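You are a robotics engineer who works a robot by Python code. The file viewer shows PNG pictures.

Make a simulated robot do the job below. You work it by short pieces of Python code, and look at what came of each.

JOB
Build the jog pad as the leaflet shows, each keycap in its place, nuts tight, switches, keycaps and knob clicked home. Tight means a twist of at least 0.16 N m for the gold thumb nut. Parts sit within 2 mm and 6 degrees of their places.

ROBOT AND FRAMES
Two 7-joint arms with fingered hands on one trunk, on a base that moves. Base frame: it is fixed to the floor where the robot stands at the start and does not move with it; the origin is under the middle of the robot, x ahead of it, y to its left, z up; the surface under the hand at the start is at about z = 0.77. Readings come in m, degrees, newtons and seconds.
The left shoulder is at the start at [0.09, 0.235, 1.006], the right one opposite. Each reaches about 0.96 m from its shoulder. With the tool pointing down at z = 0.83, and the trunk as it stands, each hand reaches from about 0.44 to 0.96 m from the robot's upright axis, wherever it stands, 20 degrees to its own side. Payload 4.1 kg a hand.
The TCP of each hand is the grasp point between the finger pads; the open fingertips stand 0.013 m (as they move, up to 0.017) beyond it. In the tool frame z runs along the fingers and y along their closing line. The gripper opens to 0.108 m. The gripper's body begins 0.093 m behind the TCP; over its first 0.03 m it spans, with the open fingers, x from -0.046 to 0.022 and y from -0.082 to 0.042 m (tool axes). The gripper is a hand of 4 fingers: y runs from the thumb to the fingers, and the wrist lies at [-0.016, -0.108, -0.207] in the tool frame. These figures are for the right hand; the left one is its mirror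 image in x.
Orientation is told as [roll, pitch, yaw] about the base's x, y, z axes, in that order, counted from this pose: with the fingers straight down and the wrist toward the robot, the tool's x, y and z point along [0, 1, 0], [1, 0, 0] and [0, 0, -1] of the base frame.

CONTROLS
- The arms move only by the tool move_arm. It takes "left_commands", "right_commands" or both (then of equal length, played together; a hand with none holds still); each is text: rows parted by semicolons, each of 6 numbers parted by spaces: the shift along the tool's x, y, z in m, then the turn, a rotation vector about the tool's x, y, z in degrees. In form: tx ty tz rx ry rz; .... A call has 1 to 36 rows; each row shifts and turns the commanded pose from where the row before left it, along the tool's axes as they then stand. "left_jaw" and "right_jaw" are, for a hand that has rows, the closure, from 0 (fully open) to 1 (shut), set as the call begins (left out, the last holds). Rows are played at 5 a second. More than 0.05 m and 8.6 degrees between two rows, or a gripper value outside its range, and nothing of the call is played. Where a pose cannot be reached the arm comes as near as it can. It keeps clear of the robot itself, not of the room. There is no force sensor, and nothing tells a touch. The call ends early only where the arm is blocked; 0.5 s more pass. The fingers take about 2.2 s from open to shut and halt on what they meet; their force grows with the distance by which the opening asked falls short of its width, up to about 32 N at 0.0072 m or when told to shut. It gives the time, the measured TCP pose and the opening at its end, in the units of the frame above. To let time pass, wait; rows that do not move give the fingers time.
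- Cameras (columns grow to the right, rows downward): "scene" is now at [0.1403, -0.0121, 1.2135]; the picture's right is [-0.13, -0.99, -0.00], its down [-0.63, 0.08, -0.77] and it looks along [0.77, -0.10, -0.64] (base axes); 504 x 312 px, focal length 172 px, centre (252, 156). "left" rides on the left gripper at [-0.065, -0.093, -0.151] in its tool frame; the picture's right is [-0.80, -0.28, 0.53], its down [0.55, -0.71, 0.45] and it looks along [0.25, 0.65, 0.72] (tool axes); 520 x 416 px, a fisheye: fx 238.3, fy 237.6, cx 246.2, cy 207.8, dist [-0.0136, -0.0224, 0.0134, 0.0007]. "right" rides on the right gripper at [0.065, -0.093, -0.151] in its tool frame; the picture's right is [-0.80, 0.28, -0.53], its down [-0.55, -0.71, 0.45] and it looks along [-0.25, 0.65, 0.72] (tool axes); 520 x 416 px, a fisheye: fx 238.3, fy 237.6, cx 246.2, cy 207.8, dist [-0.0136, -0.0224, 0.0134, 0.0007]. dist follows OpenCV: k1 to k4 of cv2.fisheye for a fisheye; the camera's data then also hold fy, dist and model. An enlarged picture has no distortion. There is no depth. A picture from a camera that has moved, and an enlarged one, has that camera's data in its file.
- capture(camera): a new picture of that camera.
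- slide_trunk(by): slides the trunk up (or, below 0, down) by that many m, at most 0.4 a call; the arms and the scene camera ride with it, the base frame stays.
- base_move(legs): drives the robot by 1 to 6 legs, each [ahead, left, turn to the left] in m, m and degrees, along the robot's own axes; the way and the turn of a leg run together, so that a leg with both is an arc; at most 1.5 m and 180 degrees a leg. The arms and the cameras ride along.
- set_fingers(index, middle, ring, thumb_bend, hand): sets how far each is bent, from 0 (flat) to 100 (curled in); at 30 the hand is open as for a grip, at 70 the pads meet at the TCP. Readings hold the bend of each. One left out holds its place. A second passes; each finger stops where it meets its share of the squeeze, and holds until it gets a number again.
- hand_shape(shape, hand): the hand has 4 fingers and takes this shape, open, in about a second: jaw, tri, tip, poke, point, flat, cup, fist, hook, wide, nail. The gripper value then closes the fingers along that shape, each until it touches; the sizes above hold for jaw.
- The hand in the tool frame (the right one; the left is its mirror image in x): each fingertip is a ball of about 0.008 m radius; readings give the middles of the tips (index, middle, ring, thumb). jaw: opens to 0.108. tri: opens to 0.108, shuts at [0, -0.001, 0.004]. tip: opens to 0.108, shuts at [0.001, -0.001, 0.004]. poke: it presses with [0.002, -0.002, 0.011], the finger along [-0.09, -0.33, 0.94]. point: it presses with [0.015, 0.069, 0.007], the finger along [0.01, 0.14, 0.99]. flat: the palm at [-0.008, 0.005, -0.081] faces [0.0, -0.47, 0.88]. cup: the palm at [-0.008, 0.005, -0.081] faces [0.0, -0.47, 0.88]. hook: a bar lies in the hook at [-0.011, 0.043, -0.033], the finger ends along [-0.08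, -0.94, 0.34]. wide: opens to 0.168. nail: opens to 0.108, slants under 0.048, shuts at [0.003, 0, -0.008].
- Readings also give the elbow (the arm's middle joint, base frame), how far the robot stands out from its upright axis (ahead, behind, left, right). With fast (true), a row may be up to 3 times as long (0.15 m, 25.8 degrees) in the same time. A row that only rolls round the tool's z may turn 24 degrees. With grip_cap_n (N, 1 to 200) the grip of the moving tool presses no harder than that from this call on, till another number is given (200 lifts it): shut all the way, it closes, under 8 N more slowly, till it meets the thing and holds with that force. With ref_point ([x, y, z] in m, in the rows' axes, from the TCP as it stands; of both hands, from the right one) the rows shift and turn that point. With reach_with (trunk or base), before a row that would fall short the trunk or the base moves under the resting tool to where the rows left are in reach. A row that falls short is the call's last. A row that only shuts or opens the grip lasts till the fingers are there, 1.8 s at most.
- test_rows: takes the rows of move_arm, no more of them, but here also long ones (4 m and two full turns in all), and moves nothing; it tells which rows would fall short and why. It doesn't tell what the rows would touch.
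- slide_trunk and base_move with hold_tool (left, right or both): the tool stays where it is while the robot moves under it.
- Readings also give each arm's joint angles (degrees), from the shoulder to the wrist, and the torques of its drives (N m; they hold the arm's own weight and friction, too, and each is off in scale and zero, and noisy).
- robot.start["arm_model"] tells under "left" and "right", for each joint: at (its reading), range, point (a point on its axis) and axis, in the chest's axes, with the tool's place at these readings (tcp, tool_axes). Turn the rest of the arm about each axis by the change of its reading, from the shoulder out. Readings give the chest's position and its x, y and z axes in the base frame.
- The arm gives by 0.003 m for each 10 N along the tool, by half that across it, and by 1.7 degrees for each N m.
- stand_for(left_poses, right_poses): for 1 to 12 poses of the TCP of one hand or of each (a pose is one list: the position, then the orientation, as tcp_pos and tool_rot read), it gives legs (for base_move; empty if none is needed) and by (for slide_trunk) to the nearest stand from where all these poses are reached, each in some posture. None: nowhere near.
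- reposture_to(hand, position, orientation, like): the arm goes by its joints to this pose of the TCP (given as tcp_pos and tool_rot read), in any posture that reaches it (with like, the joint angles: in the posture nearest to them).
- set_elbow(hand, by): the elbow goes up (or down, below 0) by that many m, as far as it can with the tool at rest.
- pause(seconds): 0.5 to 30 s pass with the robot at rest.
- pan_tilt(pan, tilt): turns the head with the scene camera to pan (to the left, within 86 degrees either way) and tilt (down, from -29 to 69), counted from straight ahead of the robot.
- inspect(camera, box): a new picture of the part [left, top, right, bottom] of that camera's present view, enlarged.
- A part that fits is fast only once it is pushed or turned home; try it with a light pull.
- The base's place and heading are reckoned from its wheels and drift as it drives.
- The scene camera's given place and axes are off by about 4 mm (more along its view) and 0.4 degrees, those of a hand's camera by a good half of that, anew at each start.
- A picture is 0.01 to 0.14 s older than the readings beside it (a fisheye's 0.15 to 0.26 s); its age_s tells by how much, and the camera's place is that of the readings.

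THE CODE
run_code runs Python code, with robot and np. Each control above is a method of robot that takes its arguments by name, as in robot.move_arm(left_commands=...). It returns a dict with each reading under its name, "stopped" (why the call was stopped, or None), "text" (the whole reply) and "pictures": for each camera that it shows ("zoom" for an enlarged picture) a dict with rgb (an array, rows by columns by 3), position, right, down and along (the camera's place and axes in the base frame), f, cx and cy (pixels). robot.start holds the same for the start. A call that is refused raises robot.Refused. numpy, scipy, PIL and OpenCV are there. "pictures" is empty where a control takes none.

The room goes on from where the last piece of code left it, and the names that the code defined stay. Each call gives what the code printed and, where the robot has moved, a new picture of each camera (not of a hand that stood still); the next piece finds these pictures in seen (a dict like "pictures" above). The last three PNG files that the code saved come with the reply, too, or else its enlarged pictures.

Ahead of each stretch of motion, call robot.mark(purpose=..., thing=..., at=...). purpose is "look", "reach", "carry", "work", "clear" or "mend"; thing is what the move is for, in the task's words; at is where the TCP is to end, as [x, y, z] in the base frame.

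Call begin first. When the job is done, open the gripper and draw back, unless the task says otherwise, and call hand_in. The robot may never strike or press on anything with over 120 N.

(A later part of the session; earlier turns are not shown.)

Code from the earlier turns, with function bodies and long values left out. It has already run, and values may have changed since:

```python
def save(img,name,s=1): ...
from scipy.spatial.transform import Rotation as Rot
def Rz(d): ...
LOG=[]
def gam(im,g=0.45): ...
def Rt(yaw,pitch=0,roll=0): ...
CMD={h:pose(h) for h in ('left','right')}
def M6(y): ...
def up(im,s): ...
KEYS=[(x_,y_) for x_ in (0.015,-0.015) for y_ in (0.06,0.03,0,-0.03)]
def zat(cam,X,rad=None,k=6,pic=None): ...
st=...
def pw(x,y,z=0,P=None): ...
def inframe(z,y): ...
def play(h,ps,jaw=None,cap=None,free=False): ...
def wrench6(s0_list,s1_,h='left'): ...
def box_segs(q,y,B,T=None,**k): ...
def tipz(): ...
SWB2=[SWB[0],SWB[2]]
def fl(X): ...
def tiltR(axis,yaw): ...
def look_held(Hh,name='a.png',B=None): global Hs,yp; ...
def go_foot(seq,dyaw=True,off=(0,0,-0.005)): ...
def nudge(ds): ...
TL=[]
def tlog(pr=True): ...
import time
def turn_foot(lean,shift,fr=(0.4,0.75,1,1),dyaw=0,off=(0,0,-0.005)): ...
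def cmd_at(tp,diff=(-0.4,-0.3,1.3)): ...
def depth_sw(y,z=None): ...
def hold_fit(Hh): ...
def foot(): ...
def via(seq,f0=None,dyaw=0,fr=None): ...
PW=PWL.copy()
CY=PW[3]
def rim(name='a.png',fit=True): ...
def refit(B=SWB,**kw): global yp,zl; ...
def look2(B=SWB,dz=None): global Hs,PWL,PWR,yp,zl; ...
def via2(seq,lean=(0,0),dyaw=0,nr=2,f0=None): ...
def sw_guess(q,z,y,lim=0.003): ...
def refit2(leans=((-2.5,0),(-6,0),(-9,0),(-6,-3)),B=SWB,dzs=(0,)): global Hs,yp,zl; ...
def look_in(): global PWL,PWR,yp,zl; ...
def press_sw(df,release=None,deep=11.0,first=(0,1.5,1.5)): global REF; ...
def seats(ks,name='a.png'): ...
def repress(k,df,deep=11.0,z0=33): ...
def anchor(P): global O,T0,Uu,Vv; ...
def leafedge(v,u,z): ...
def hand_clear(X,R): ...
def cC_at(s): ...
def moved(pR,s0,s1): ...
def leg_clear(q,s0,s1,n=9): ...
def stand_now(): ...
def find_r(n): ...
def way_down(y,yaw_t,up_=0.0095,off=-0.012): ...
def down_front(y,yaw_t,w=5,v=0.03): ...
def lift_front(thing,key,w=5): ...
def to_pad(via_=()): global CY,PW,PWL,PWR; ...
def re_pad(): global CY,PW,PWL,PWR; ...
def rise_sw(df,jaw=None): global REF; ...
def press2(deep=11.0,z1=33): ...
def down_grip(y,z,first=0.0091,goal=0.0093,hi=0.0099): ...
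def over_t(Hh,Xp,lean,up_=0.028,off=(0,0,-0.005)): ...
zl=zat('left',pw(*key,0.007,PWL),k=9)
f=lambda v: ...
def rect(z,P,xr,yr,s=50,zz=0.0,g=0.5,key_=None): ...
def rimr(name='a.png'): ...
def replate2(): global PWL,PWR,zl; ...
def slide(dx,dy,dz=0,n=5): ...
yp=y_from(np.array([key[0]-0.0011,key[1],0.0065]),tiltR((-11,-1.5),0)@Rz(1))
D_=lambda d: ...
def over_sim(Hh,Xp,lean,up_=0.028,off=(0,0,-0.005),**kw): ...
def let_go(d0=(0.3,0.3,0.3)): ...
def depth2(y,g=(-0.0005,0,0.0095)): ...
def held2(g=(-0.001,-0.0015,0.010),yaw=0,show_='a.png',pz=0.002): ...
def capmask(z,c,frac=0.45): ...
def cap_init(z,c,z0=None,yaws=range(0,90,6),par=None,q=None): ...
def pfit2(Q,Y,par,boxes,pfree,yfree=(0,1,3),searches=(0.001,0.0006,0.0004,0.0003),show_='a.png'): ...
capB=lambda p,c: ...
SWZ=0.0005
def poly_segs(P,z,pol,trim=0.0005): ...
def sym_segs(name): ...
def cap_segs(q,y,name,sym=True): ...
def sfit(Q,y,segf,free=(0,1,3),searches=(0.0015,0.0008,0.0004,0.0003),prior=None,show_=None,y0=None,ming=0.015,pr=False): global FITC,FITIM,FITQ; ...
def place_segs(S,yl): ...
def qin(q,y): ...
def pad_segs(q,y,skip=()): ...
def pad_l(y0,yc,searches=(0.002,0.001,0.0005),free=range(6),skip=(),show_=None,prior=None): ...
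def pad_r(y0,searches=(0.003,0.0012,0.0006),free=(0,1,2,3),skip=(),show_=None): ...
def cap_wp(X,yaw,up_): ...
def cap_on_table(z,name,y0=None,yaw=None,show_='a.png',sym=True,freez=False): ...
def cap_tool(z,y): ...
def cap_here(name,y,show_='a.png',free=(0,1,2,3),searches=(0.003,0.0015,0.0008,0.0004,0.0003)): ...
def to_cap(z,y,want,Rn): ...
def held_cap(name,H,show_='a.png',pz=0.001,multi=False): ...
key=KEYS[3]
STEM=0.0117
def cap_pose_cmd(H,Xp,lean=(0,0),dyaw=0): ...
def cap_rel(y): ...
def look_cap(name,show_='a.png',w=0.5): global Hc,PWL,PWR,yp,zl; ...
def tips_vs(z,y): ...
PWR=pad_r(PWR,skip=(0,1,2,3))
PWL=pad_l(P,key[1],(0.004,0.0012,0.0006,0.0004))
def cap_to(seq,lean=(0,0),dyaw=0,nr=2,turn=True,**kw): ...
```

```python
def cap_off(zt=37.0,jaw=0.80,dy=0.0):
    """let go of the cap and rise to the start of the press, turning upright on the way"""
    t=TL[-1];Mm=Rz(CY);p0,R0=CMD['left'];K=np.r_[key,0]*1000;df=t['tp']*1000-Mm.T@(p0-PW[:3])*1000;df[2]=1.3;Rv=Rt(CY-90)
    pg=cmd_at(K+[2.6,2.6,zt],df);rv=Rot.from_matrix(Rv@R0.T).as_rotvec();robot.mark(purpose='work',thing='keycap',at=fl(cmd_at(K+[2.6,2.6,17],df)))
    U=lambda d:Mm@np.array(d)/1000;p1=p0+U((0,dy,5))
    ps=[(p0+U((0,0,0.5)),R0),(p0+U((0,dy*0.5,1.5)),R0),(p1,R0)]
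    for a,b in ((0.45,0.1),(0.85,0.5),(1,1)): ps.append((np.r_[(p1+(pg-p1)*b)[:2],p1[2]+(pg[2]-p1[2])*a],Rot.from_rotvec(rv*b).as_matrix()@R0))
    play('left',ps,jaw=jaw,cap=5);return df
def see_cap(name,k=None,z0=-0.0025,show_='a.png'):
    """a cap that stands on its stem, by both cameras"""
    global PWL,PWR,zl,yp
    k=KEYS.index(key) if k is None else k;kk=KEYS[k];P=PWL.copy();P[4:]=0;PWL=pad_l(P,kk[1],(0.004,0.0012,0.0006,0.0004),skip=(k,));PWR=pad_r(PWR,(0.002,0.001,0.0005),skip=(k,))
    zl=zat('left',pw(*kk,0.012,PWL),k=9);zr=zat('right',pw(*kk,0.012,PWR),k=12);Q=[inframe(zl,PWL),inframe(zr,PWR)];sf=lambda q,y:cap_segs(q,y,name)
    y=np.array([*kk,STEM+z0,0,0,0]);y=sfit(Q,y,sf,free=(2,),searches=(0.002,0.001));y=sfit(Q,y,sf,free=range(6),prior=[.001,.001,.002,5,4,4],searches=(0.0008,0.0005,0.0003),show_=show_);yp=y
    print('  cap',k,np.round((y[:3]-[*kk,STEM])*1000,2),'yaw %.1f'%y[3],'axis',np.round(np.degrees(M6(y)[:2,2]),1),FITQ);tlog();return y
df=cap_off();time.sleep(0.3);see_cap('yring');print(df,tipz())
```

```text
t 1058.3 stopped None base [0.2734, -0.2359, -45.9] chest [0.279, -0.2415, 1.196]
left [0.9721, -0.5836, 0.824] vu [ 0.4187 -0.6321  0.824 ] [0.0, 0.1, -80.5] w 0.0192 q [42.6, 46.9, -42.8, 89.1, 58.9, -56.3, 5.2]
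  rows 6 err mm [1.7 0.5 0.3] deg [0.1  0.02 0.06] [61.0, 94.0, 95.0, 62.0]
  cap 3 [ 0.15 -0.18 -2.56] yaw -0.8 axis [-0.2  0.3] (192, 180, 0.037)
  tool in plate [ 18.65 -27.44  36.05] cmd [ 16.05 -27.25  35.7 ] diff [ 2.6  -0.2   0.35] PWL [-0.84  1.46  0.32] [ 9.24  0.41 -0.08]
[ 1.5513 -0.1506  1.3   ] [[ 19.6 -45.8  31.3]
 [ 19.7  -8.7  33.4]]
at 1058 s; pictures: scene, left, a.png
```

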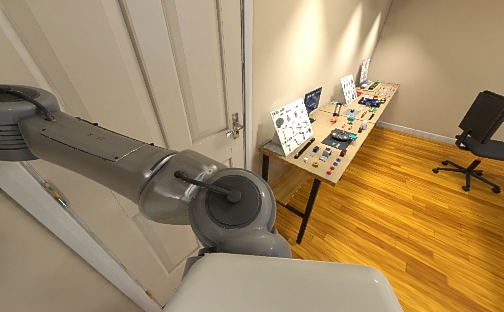

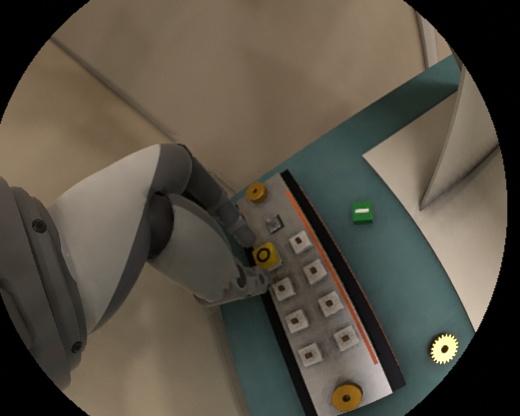

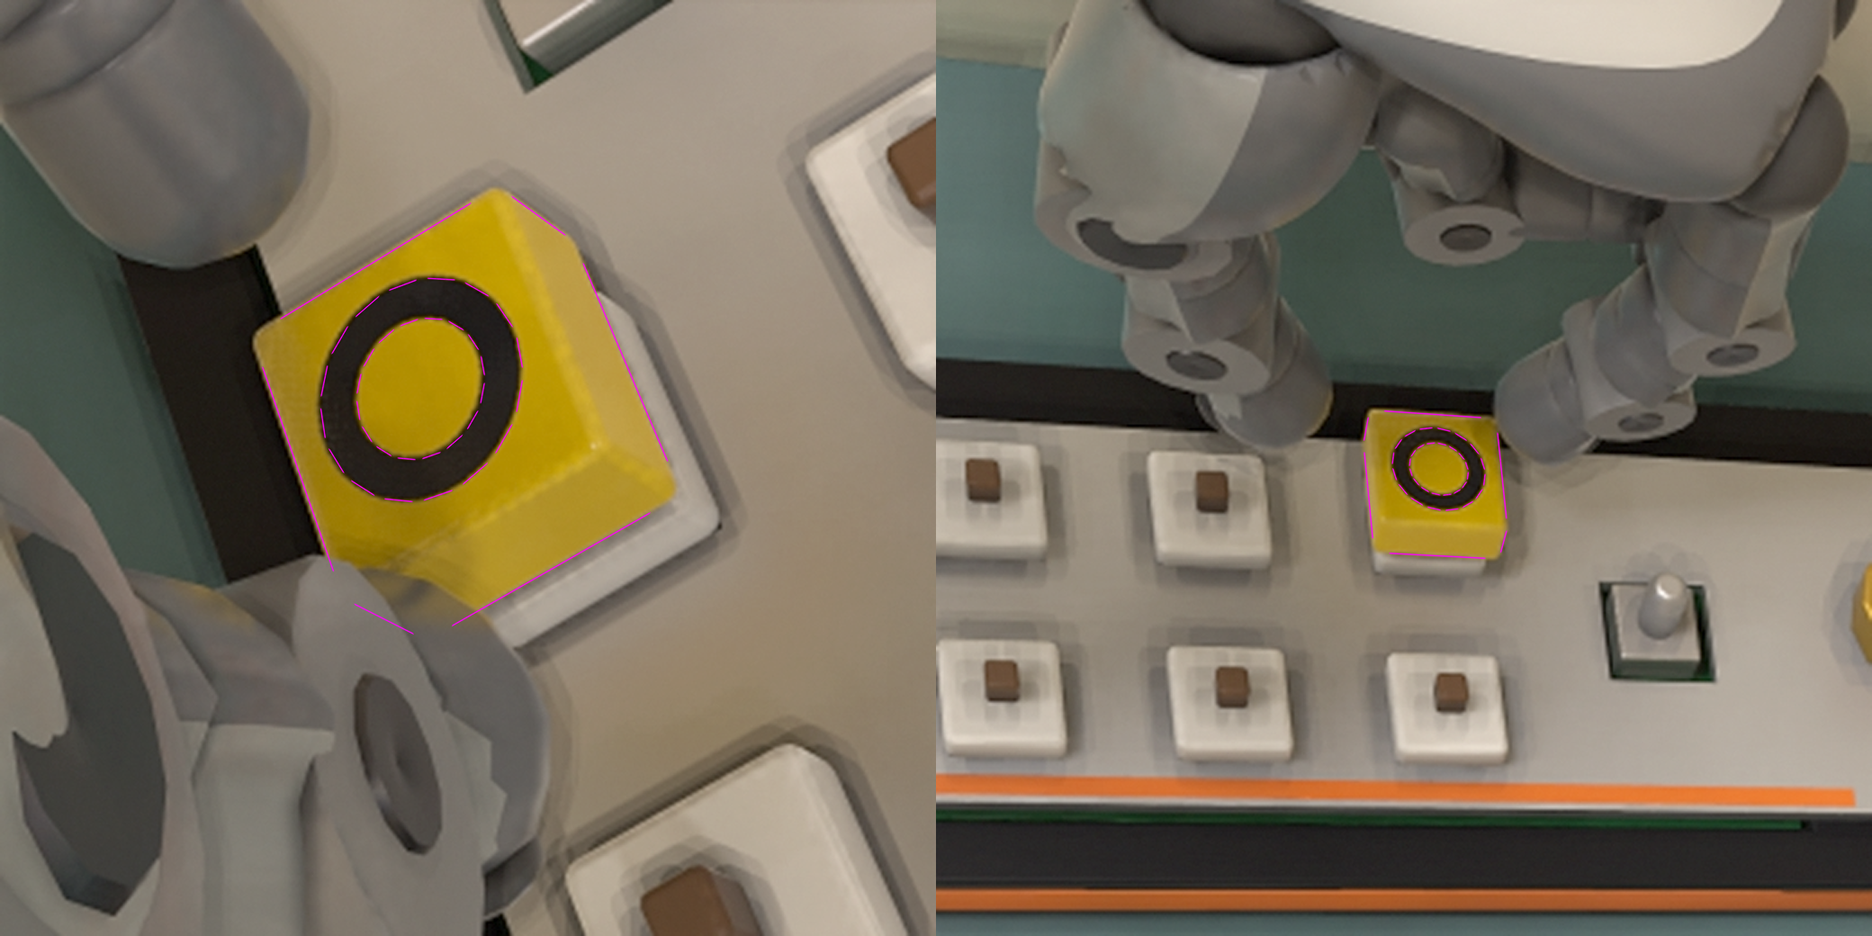

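```python
sh=[l for l in LOG if l.get('left_shape')=='tip' and l.get('left_width',1)<0.001][-3:]
for l in sh: print(l['clock'],l['left_fingertips'][0],l['left_fingertips'][3])
REF=[LOG[-1]];K=np.r_[key,0]*1000;Rv=Rt(CY-90);df=np.array([2.3,-0.2,1.0])
play('left',[(cmd_at(K+[2.6,2.6+dy,z_],df),Rv) for z_,dy in ((36.7,0),(36,0),(34,0),(31,0),(28,0),(25,0.3),(22.5,0.6),(21,0.8))],jaw=1.0,cap=200)
print(np.round(wrench6(REF,st)[0][:3],1),st['left_fingertips']);see_cap('yring',z0=-0.003);print(tipz())
```

```text
967.5 [-0.002, 0.0031, 0.0041] [-0.0011, -0.0076, 0.0038]
1018.0 [-0.0018, 0.0046, 0.0039] [-0.0011, -0.0051, 0.0015]
1021.3 [-0.0018, 0.0046, 0.0039] [-0.0011, -0.0051, 0.0015]
t 1061.0 stopped None base [0.2733, -0.2359, -45.9] chest [0.2765, -0.2408, 1.1967]
left [0.9713, -0.585, 0.8165] vu [ 0.4178 -0.6334  0.8165] [0.0, -0.4, -80.5] w 0.0001 q [42.1, 46.1, -43.0, 88.1, 58.4, -55.0, 4.7]
  rows 8 err mm [ 1.7 -1.7  8.5] deg [-0.39 -0.07  0.06] [70.0, 100.0, 100.0, 72.0]
[ 1.2  0.8 14.7] [[-0.0026, 0.0031, 0.0044], [0.0099, -0.0026, -0.0645], [0.0262, -0.005, -0.0707], [-0.0022, -0.0063, 0.0029]]
  cap 3 [-0.01  0.01 -3.64] yaw -1.2 axis [-6.4 -6. ] (91, 77, 0.026)
  tool in plate [ 16.11 -28.05  29.04] cmd [ 15.3 -26.4  20. ] diff [ 0.81 -1.65  9.04] PWL [-0.05 -0.74 -0.8 ] [ 9.35  0.01 -0.11]
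[[ 13.5 -31.2  24.6]
 [ 13.9 -21.8  26.1]]
at 1061 s; pictures: scene, left, a.png
```

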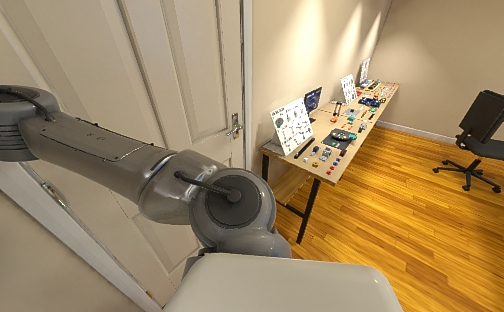

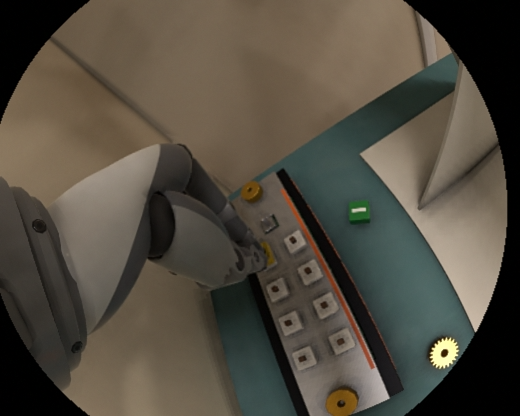

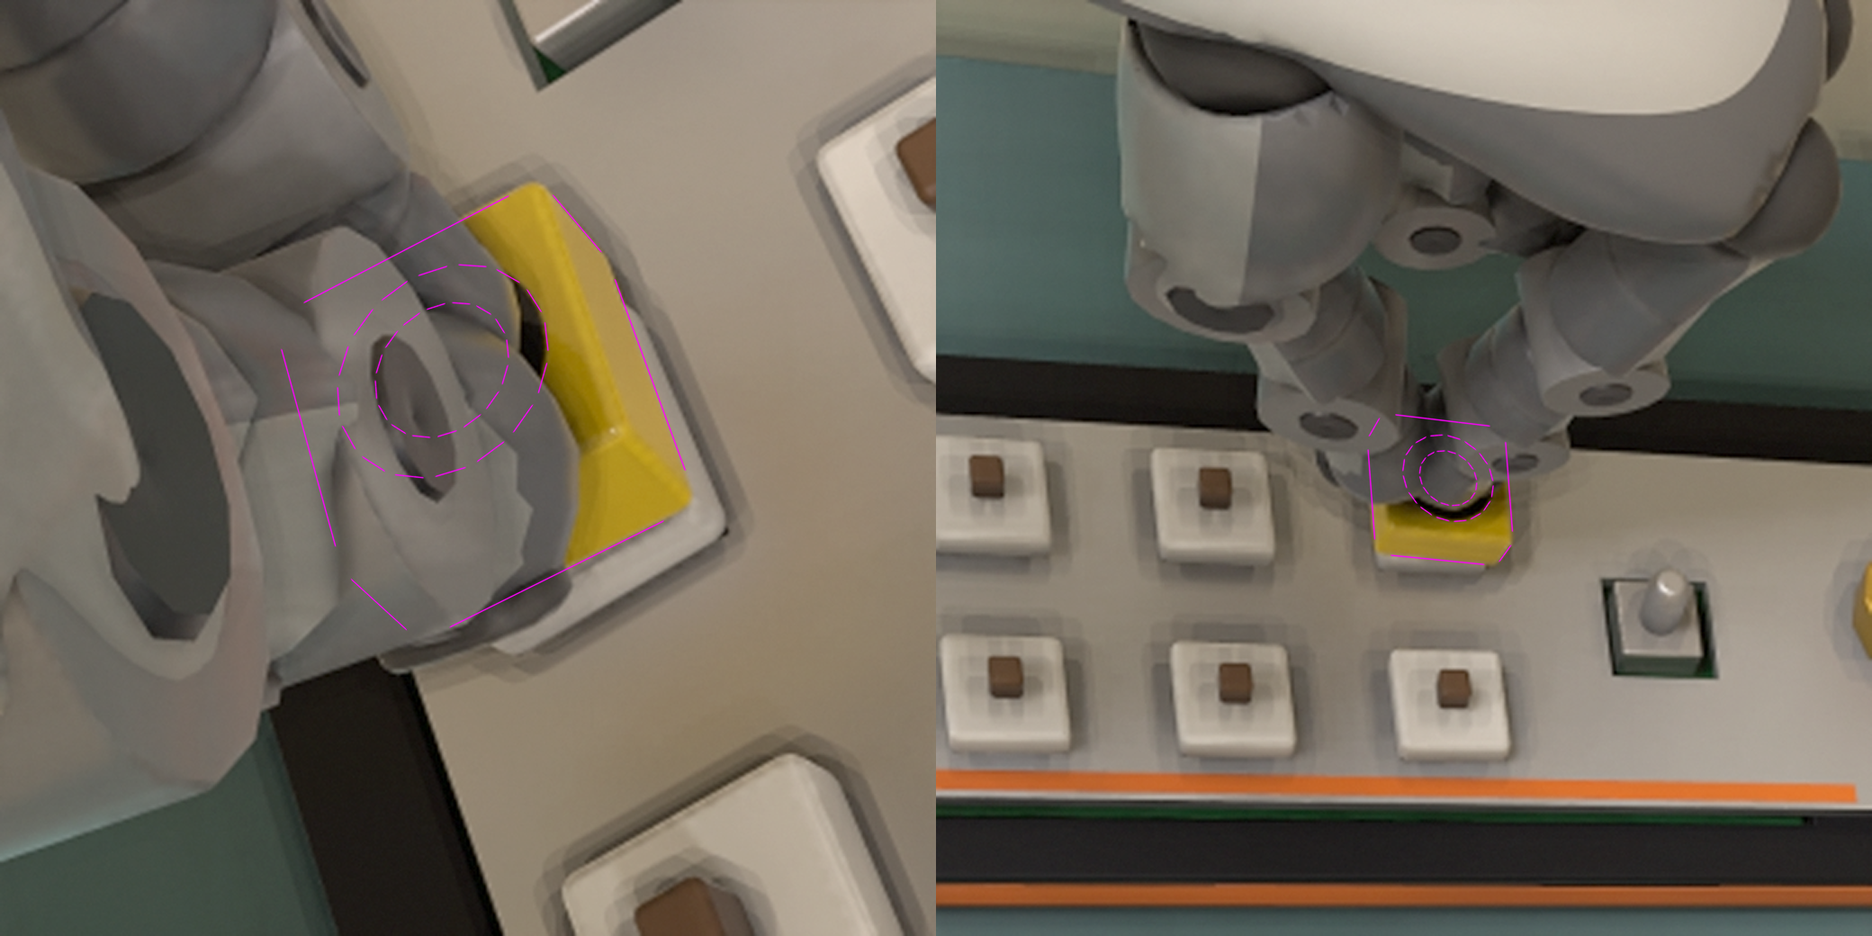

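```python
play('left',[(cmd_at(K+[2.6+dx,2.6+dy,z_],df),Rv) for z_,dx,dy in ((24,0,0.5),(29,0.2,0.5),(33,0.6,1.2),(35,1.0,2))])
print(np.round(wrench6(REF,st)[0][:3],1),st['left_fingertips']);see_cap('yring',z0=-0.0035);print(tipz())
```

```text
t 1062.3 stopped None base [0.2734, -0.2359, -45.9] chest [0.2783, -0.2424, 1.1972]
left [0.973, -0.5819, 0.823] vu [ 0.4198 -0.6306  0.823 ] [0.0, 0.0, -80.5] w 0.0001 q [42.4, 46.9, -42.7, 89.2, 58.8, -56.2, 5.1]
  rows 4 err mm [2.6 0.1 1. ] deg [0.   0.   0.06] [70.0, 100.0, 100.0, 72.0]
[-0.2 -0.1  0. ] [[-0.003, 0.0036, 0.0048], [0.0105, -0.0038, -0.0635], [0.0262, -0.005, -0.0707], [-0.0029, -0.0052, 0.003]]
  cap 3 [-0.38 -0.06 -3.74] yaw -0.3 axis [ 0.  -2.6] (129, 119, 0.025)
  tool in plate [ 18.19 -24.93  35.63] cmd [ 16.3 -25.2  34. ] diff [1.89 0.27 1.63] PWL [-0.73  0.64 -1.3 ] [9.39 0.1  0.05]
[[ 15.2 -28.5  30.8]
 [ 15.3 -19.7  32.6]]
at 1062 s; pictures: scene, left, a.png
```

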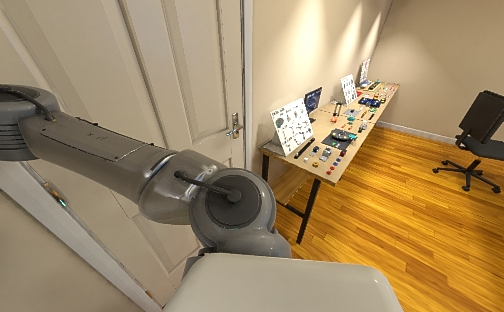

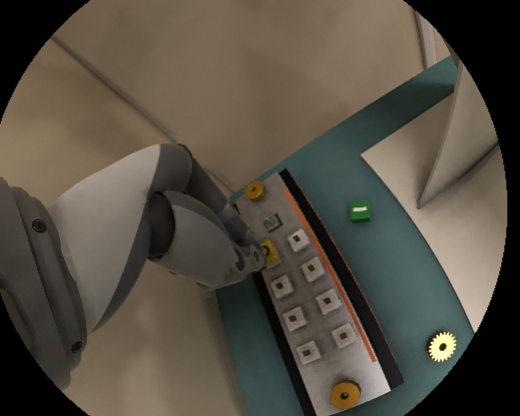

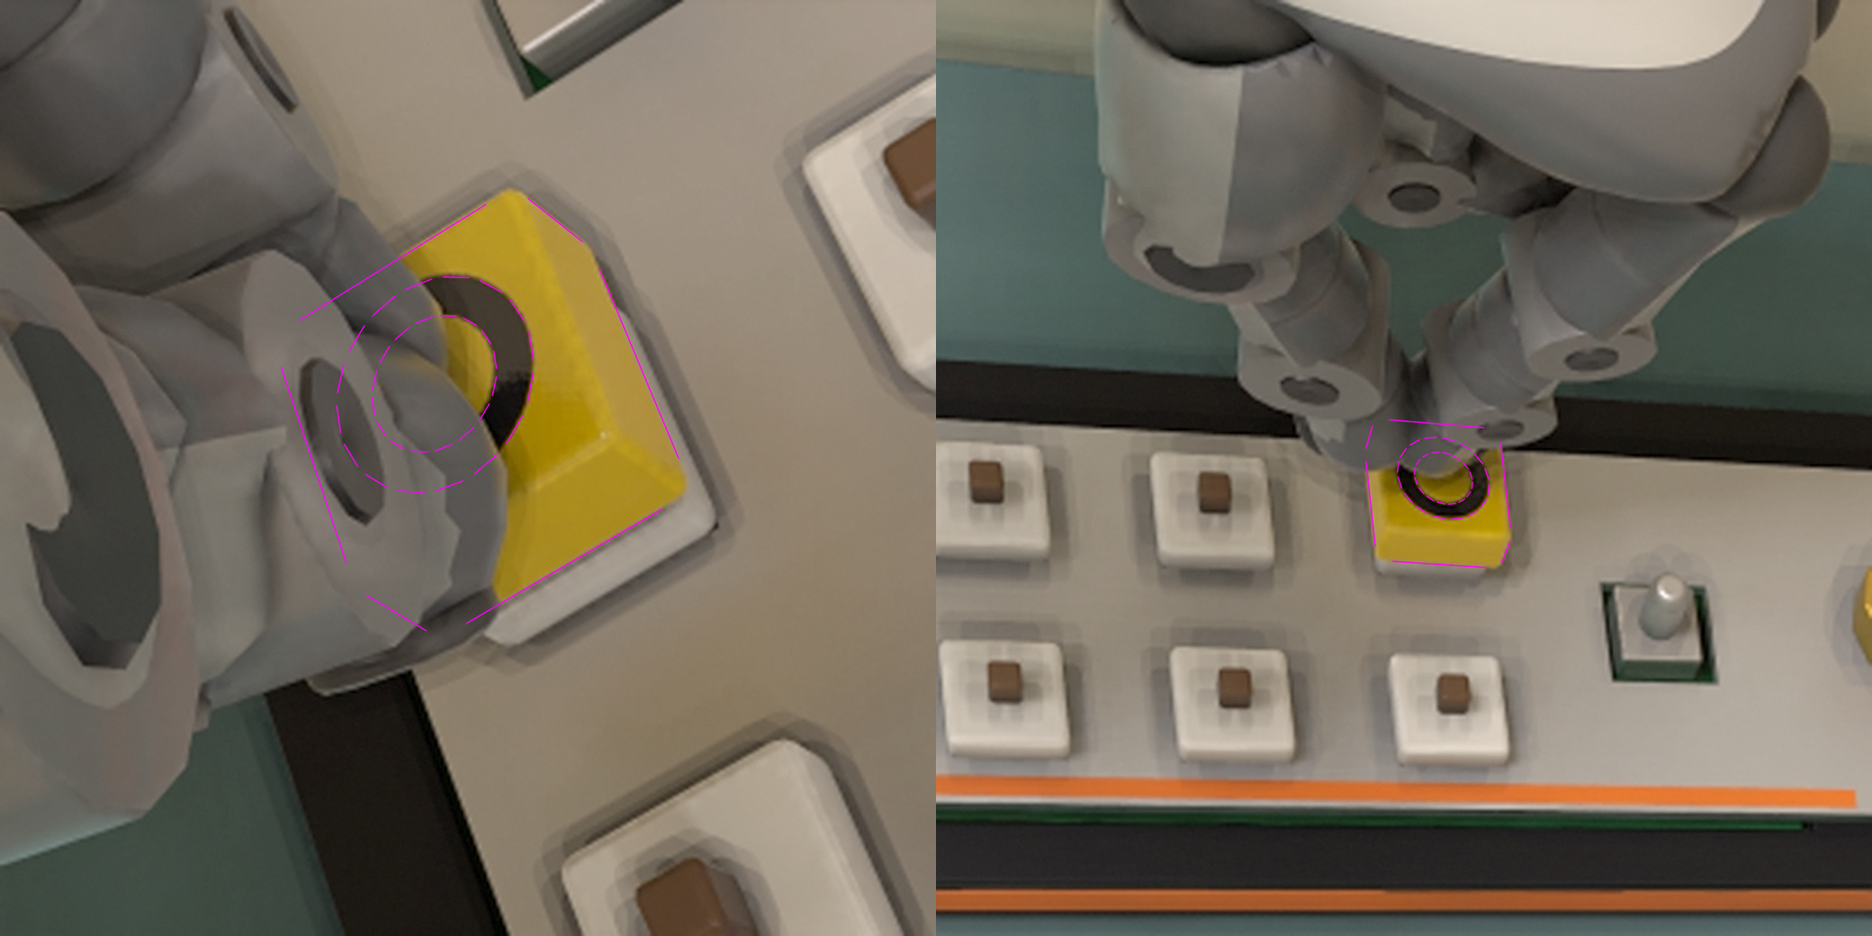

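```python
for k in (0,1,2,4,5,6,7):
    kk=KEYS[k];Q=[inframe(zat('left',pw(*kk,0.006,PWL),k=9),PWL),inframe(zat('right',pw(*kk,0.006,PWR),k=12),PWR)]
    y=sfit(Q,[*kk,SWZ,0,0,0],lambda q,y:box_segs(q,y,SWB2,hide={}),free=range(6),prior=[.001,.001,.002,5,4,4],searches=(0.0008,0.0005,0.0003))
    print(k,np.round((y[:3]-[*kk,0])*1000,2),'yaw %.1f'%y[3],'axis',np.round(np.degrees(M6(y)[:2,2]),1),FITQ)
z=zat('right',pw(*key,0.010,PWR),k=16);save(up(gam(z['rgb'],0.7),2),'a.png')
```

```text
0 [-0.38  0.22  1.31] yaw 0.1 axis [-0.1 -0.1] (134, 113, 0.062)
1 [-0.13  0.07  0.82] yaw -0.1 axis [-0.4  0.1] (134, 118, 0.034)
2 [-0.04  0.03  0.67] yaw -0.0 axis [-0.4  0.2] (134, 126, 0.025)
4 [-0.09  0.05  0.9 ] yaw -0.1 axis [-0.1 -0.2] (131, 93, 0.08)
5 [-0.03  0.06  0.74] yaw -0.0 axis [-0.3  0.5] (134, 116, 0.03)
6 [-0.04  0.06  0.76] yaw -0.2 axis [-0.2  0.7] (134, 121, 0.032)
7 [-0.03 -0.04  0.41] yaw -0.0 axis [0.2 0.7] (133, 105, 0.044)
at 1062 s; pictures: a.png
```

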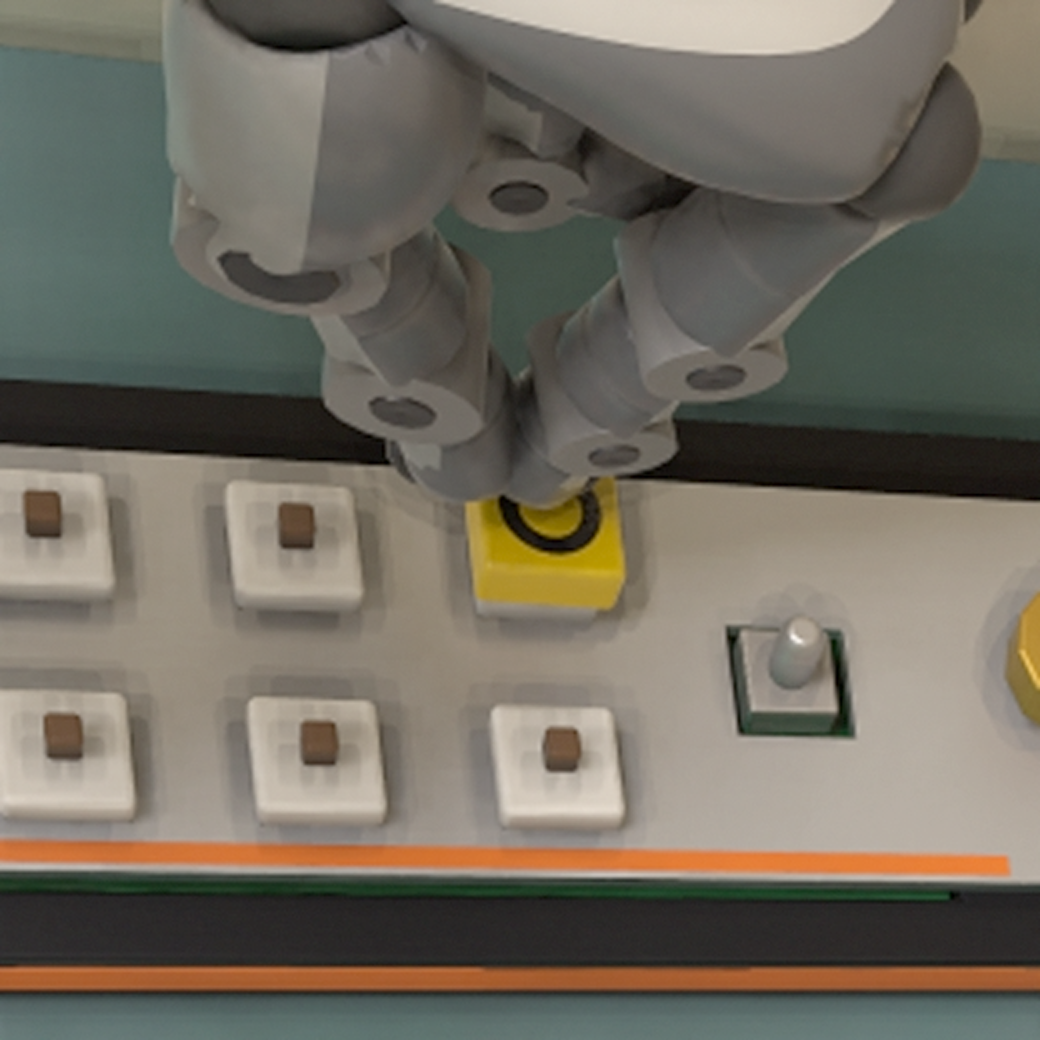

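```python
play('left',[(cmd_at(K+[2.6+dx,2.6+dy,z_],df),Rv) for z_,dx,dy in ((32,1.2,1.8),(29,1.4,1.8),(26,1.7,2.1),(23,2.0,2.6),(20.5,2.2,3.0),(19,2.3,3.3))])
print(np.round(wrench6(REF,st)[0][:3],1),st['left_fingertips']);see_cap('yring',z0=-0.004);print(tipz())
```

```text
t 1064.0 stopped None base [0.2733, -0.2359, -45.9] chest [0.2748, -0.24, 1.1971]
left [0.9718, -0.5838, 0.8149] vu [ 0.4184 -0.6323  0.8149] [-0.1, -0.6, -80.5] w 0.0001 q [41.9, 46.3, -42.7, 88.0, 58.8, -54.8, 4.2]
  rows 6 err mm [ 0.4 -3.3  8.9] deg [-0.61 -0.    0.06] [70.0, 100.0, 100.0, 72.0]
[ 1.9 -1.2 18.3] [[-0.0021, 0.0025, 0.0042], [0.0105, -0.0038, -0.0635], [0.0262, -0.005, -0.0707], [-0.0019, -0.0057, 0.0033]]
  cap 3 [ 0.08  0.16 -3.58] yaw -1.3 axis [-5.4 -5.8] (112, 94, 0.035)
  tool in plate [ 17.93 -26.26  29.29] cmd [ 17.6 -23.9  18. ] diff [ 0.33 -2.36 11.29] PWL [ 0.26 -0.67 -0.37] [ 9.51  0.17 -0.07]
[[ 15.8 -28.8  25.1]
 [ 16.  -20.6  25.9]]
at 1064 s; pictures: scene, left, a.png
```

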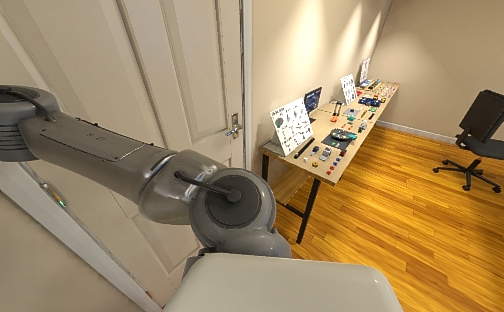

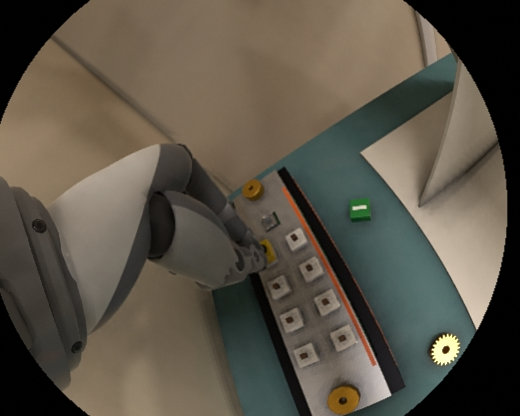

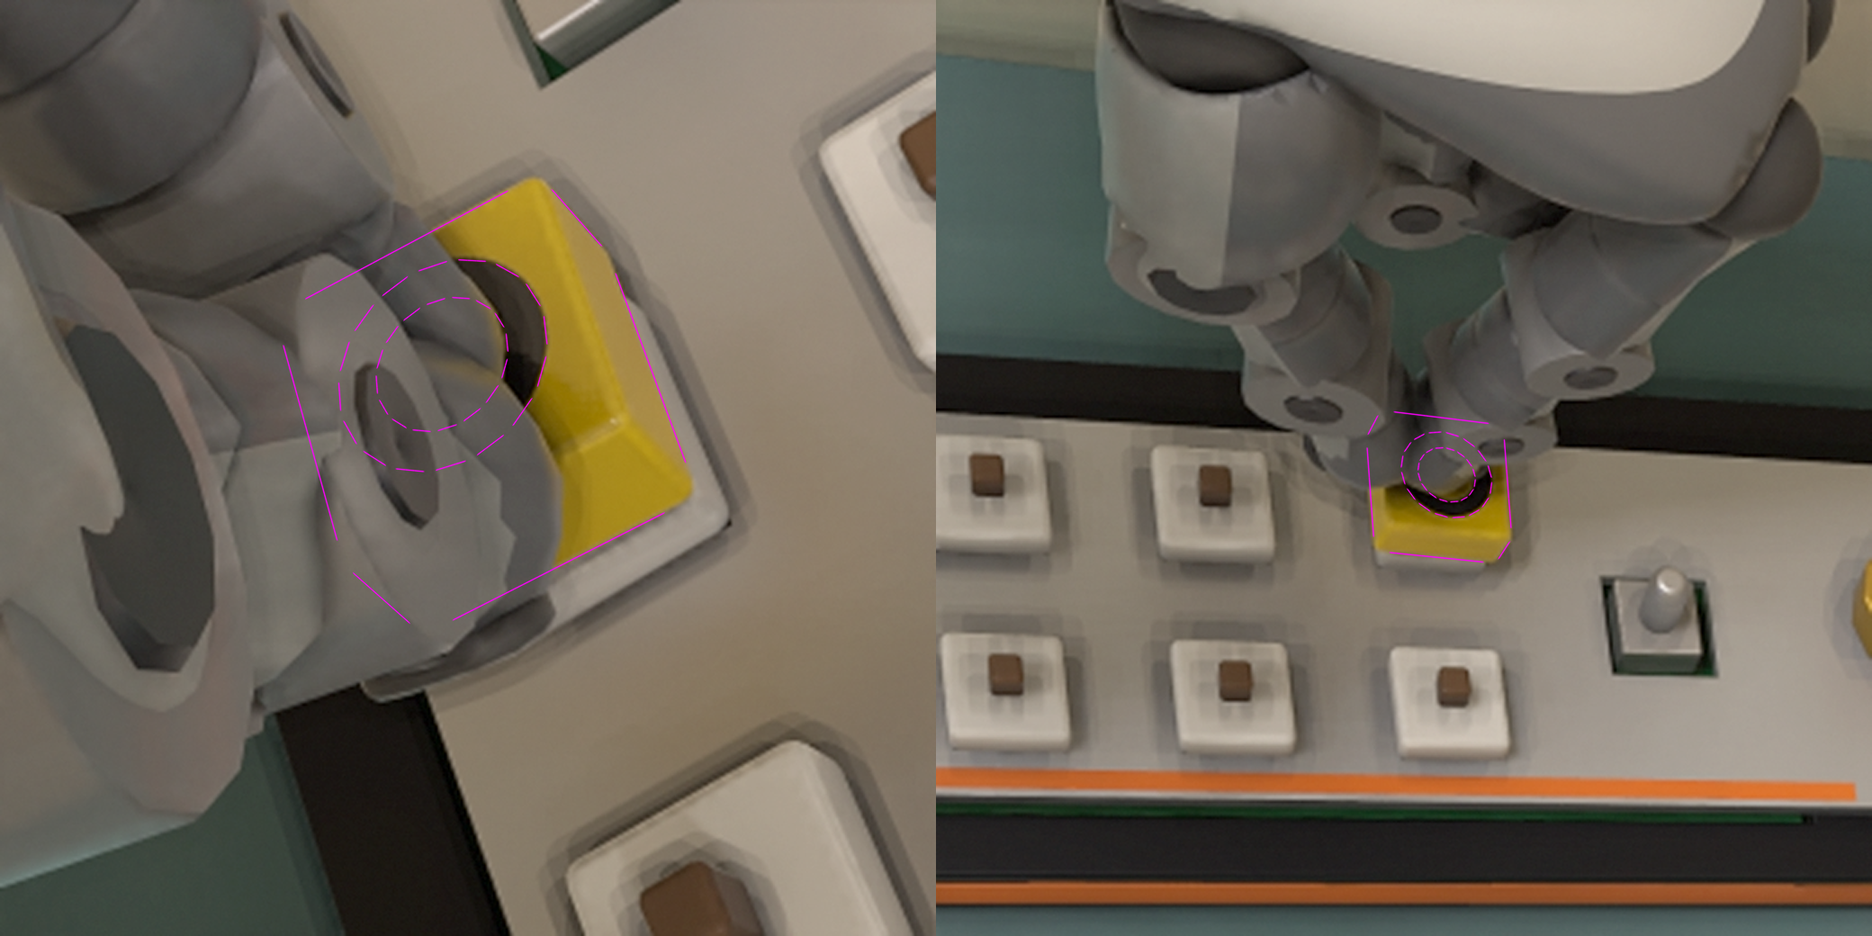

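```python
play('left',[(cmd_at(K+[2.6+dx,2.6+dy,z_],df),Rv) for z_,dx,dy in ((19.3,2.7,3.7),(19.6,3.1,4.1),(20,3.4,4.4))])
print(np.round(wrench6(REF,st)[0][:3],1),st['left_fingertips']);see_cap('yring',z0=-0.004);print(tipz())
```

```text
t 1065.1 stopped None base [0.2734, -0.2359, -45.9] chest [0.2756, -0.2414, 1.1964]
left [0.9723, -0.5836, 0.815] vu [ 0.4189 -0.6322  0.815 ] [-0.1, -0.6, -80.5] w 0.0001 q [41.8, 46.5, -42.6, 88.1, 58.9, -54.7, 4.1]
  rows 3 err mm [-0.  -4.4  8. ] deg [-0.61 -0.    0.06] [70.0, 100.0, 100.0, 72.0]
[ 2.4 -4.5 15.5] [[-0.0021, 0.0025, 0.0042], [0.0105, -0.0038, -0.0635], [0.0262, -0.005, -0.0707], [-0.002, -0.0053, 0.0026]]
  cap 3 [ 0.02  0.36 -3.79] yaw -0.0 axis [-1.8 -9. ] (113, 97, 0.028)
  tool in plate [ 18.58 -26.23  29.44] cmd [ 18.7 -22.8  19. ] diff [-0.12 -3.43 10.44] PWL [ 0.89 -1.78 -1.68] [ 9.33 -0.08 -0.05]
[[ 16.5 -28.8  25.3]
 [ 16.6 -21.   26.8]]
at 1065 s; pictures: scene, a.png
```

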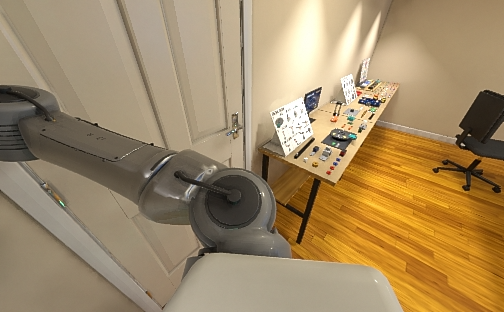

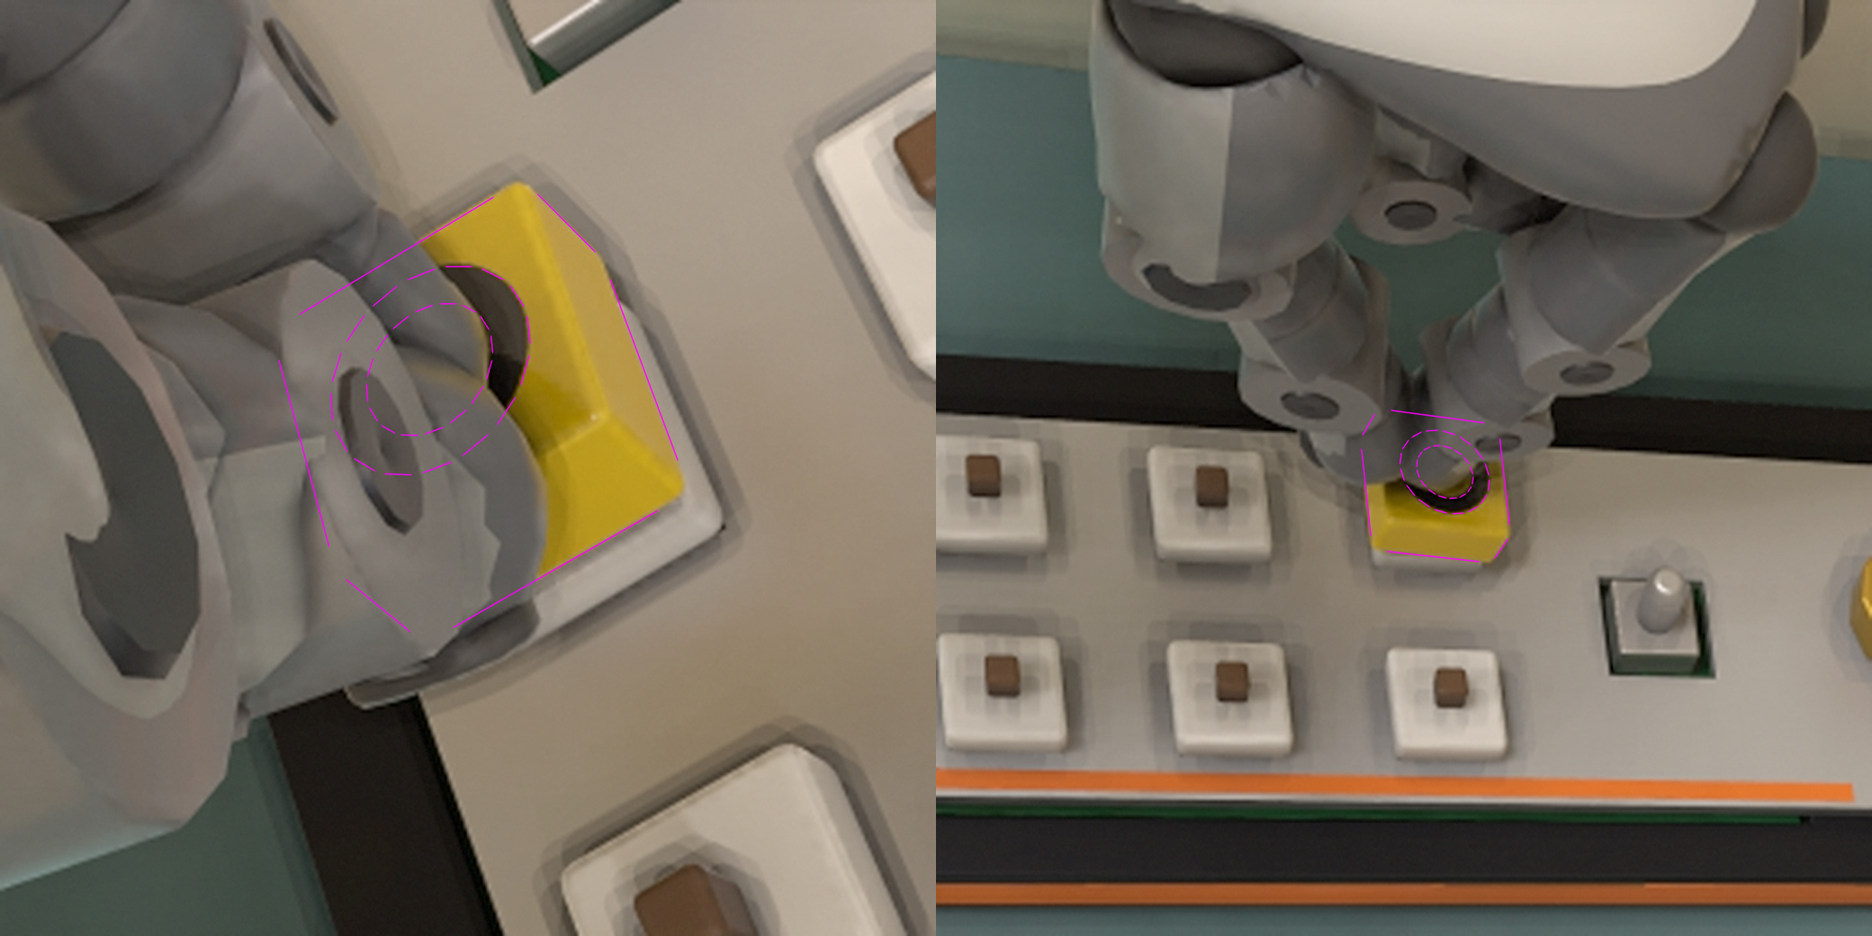

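```python
play('left',[(cmd_at(K+[2.6+dx,2.6+dy,z_],df),Rv) for z_,dx,dy in ((23,3.0,3.6),(27,2.4,2.8),(31,2.0,2.4),(34,1.9,3.5),(36,1.8,5.5))])
print(np.round(wrench6(REF,st)[0][:3],1),st['left_fingertips']);see_cap('yring',z0=-0.004);print(tipz())
z=zat('right',pw(*key,0.020,PWR),k=16);save(up(gam(z['rgb'],0.7),2),'b.png')
```

```text
t 1066.6 stopped None base [0.2734, -0.2358, -45.9] chest [0.2787, -0.2422, 1.1976]
left [0.9727, -0.5775, 0.8233] vu [ 0.4201 -0.6262  0.8233] [0.0, 0.0, -80.4] w 0.0001 q [42.0, 47.3, -42.4, 89.7, 58.8, -56.3, 5.2]
  rows 5 err mm [2.1 0.9 0.3] deg [0.   0.   0.16] [70.0, 100.0, 100.0, 72.0]
[ 0.2 -0.3  0.4] [[-0.0027, 0.004, 0.0037], [0.0105, -0.0038, -0.0635], [0.0262, -0.005, -0.0707], [-0.002, -0.0053, 0.0026]]
  cap 3 [ 0.17  0.42 -3.74] yaw -0.5 axis [-0.2  0. ] (130, 122, 0.03)
  tool in plate [ 18.52 -21.81  36.25] cmd [ 17.1 -21.7  35. ] diff [ 1.42 -0.11  1.25] PWL [ 1.24 -1.85 -1.83] [ 9.45 -0.04 -0.17]
[[ 15.8 -25.8  32.5]
 [ 16.5 -16.5  33.7]]
at 1067 s; pictures: scene, left, a.png, b.png
```

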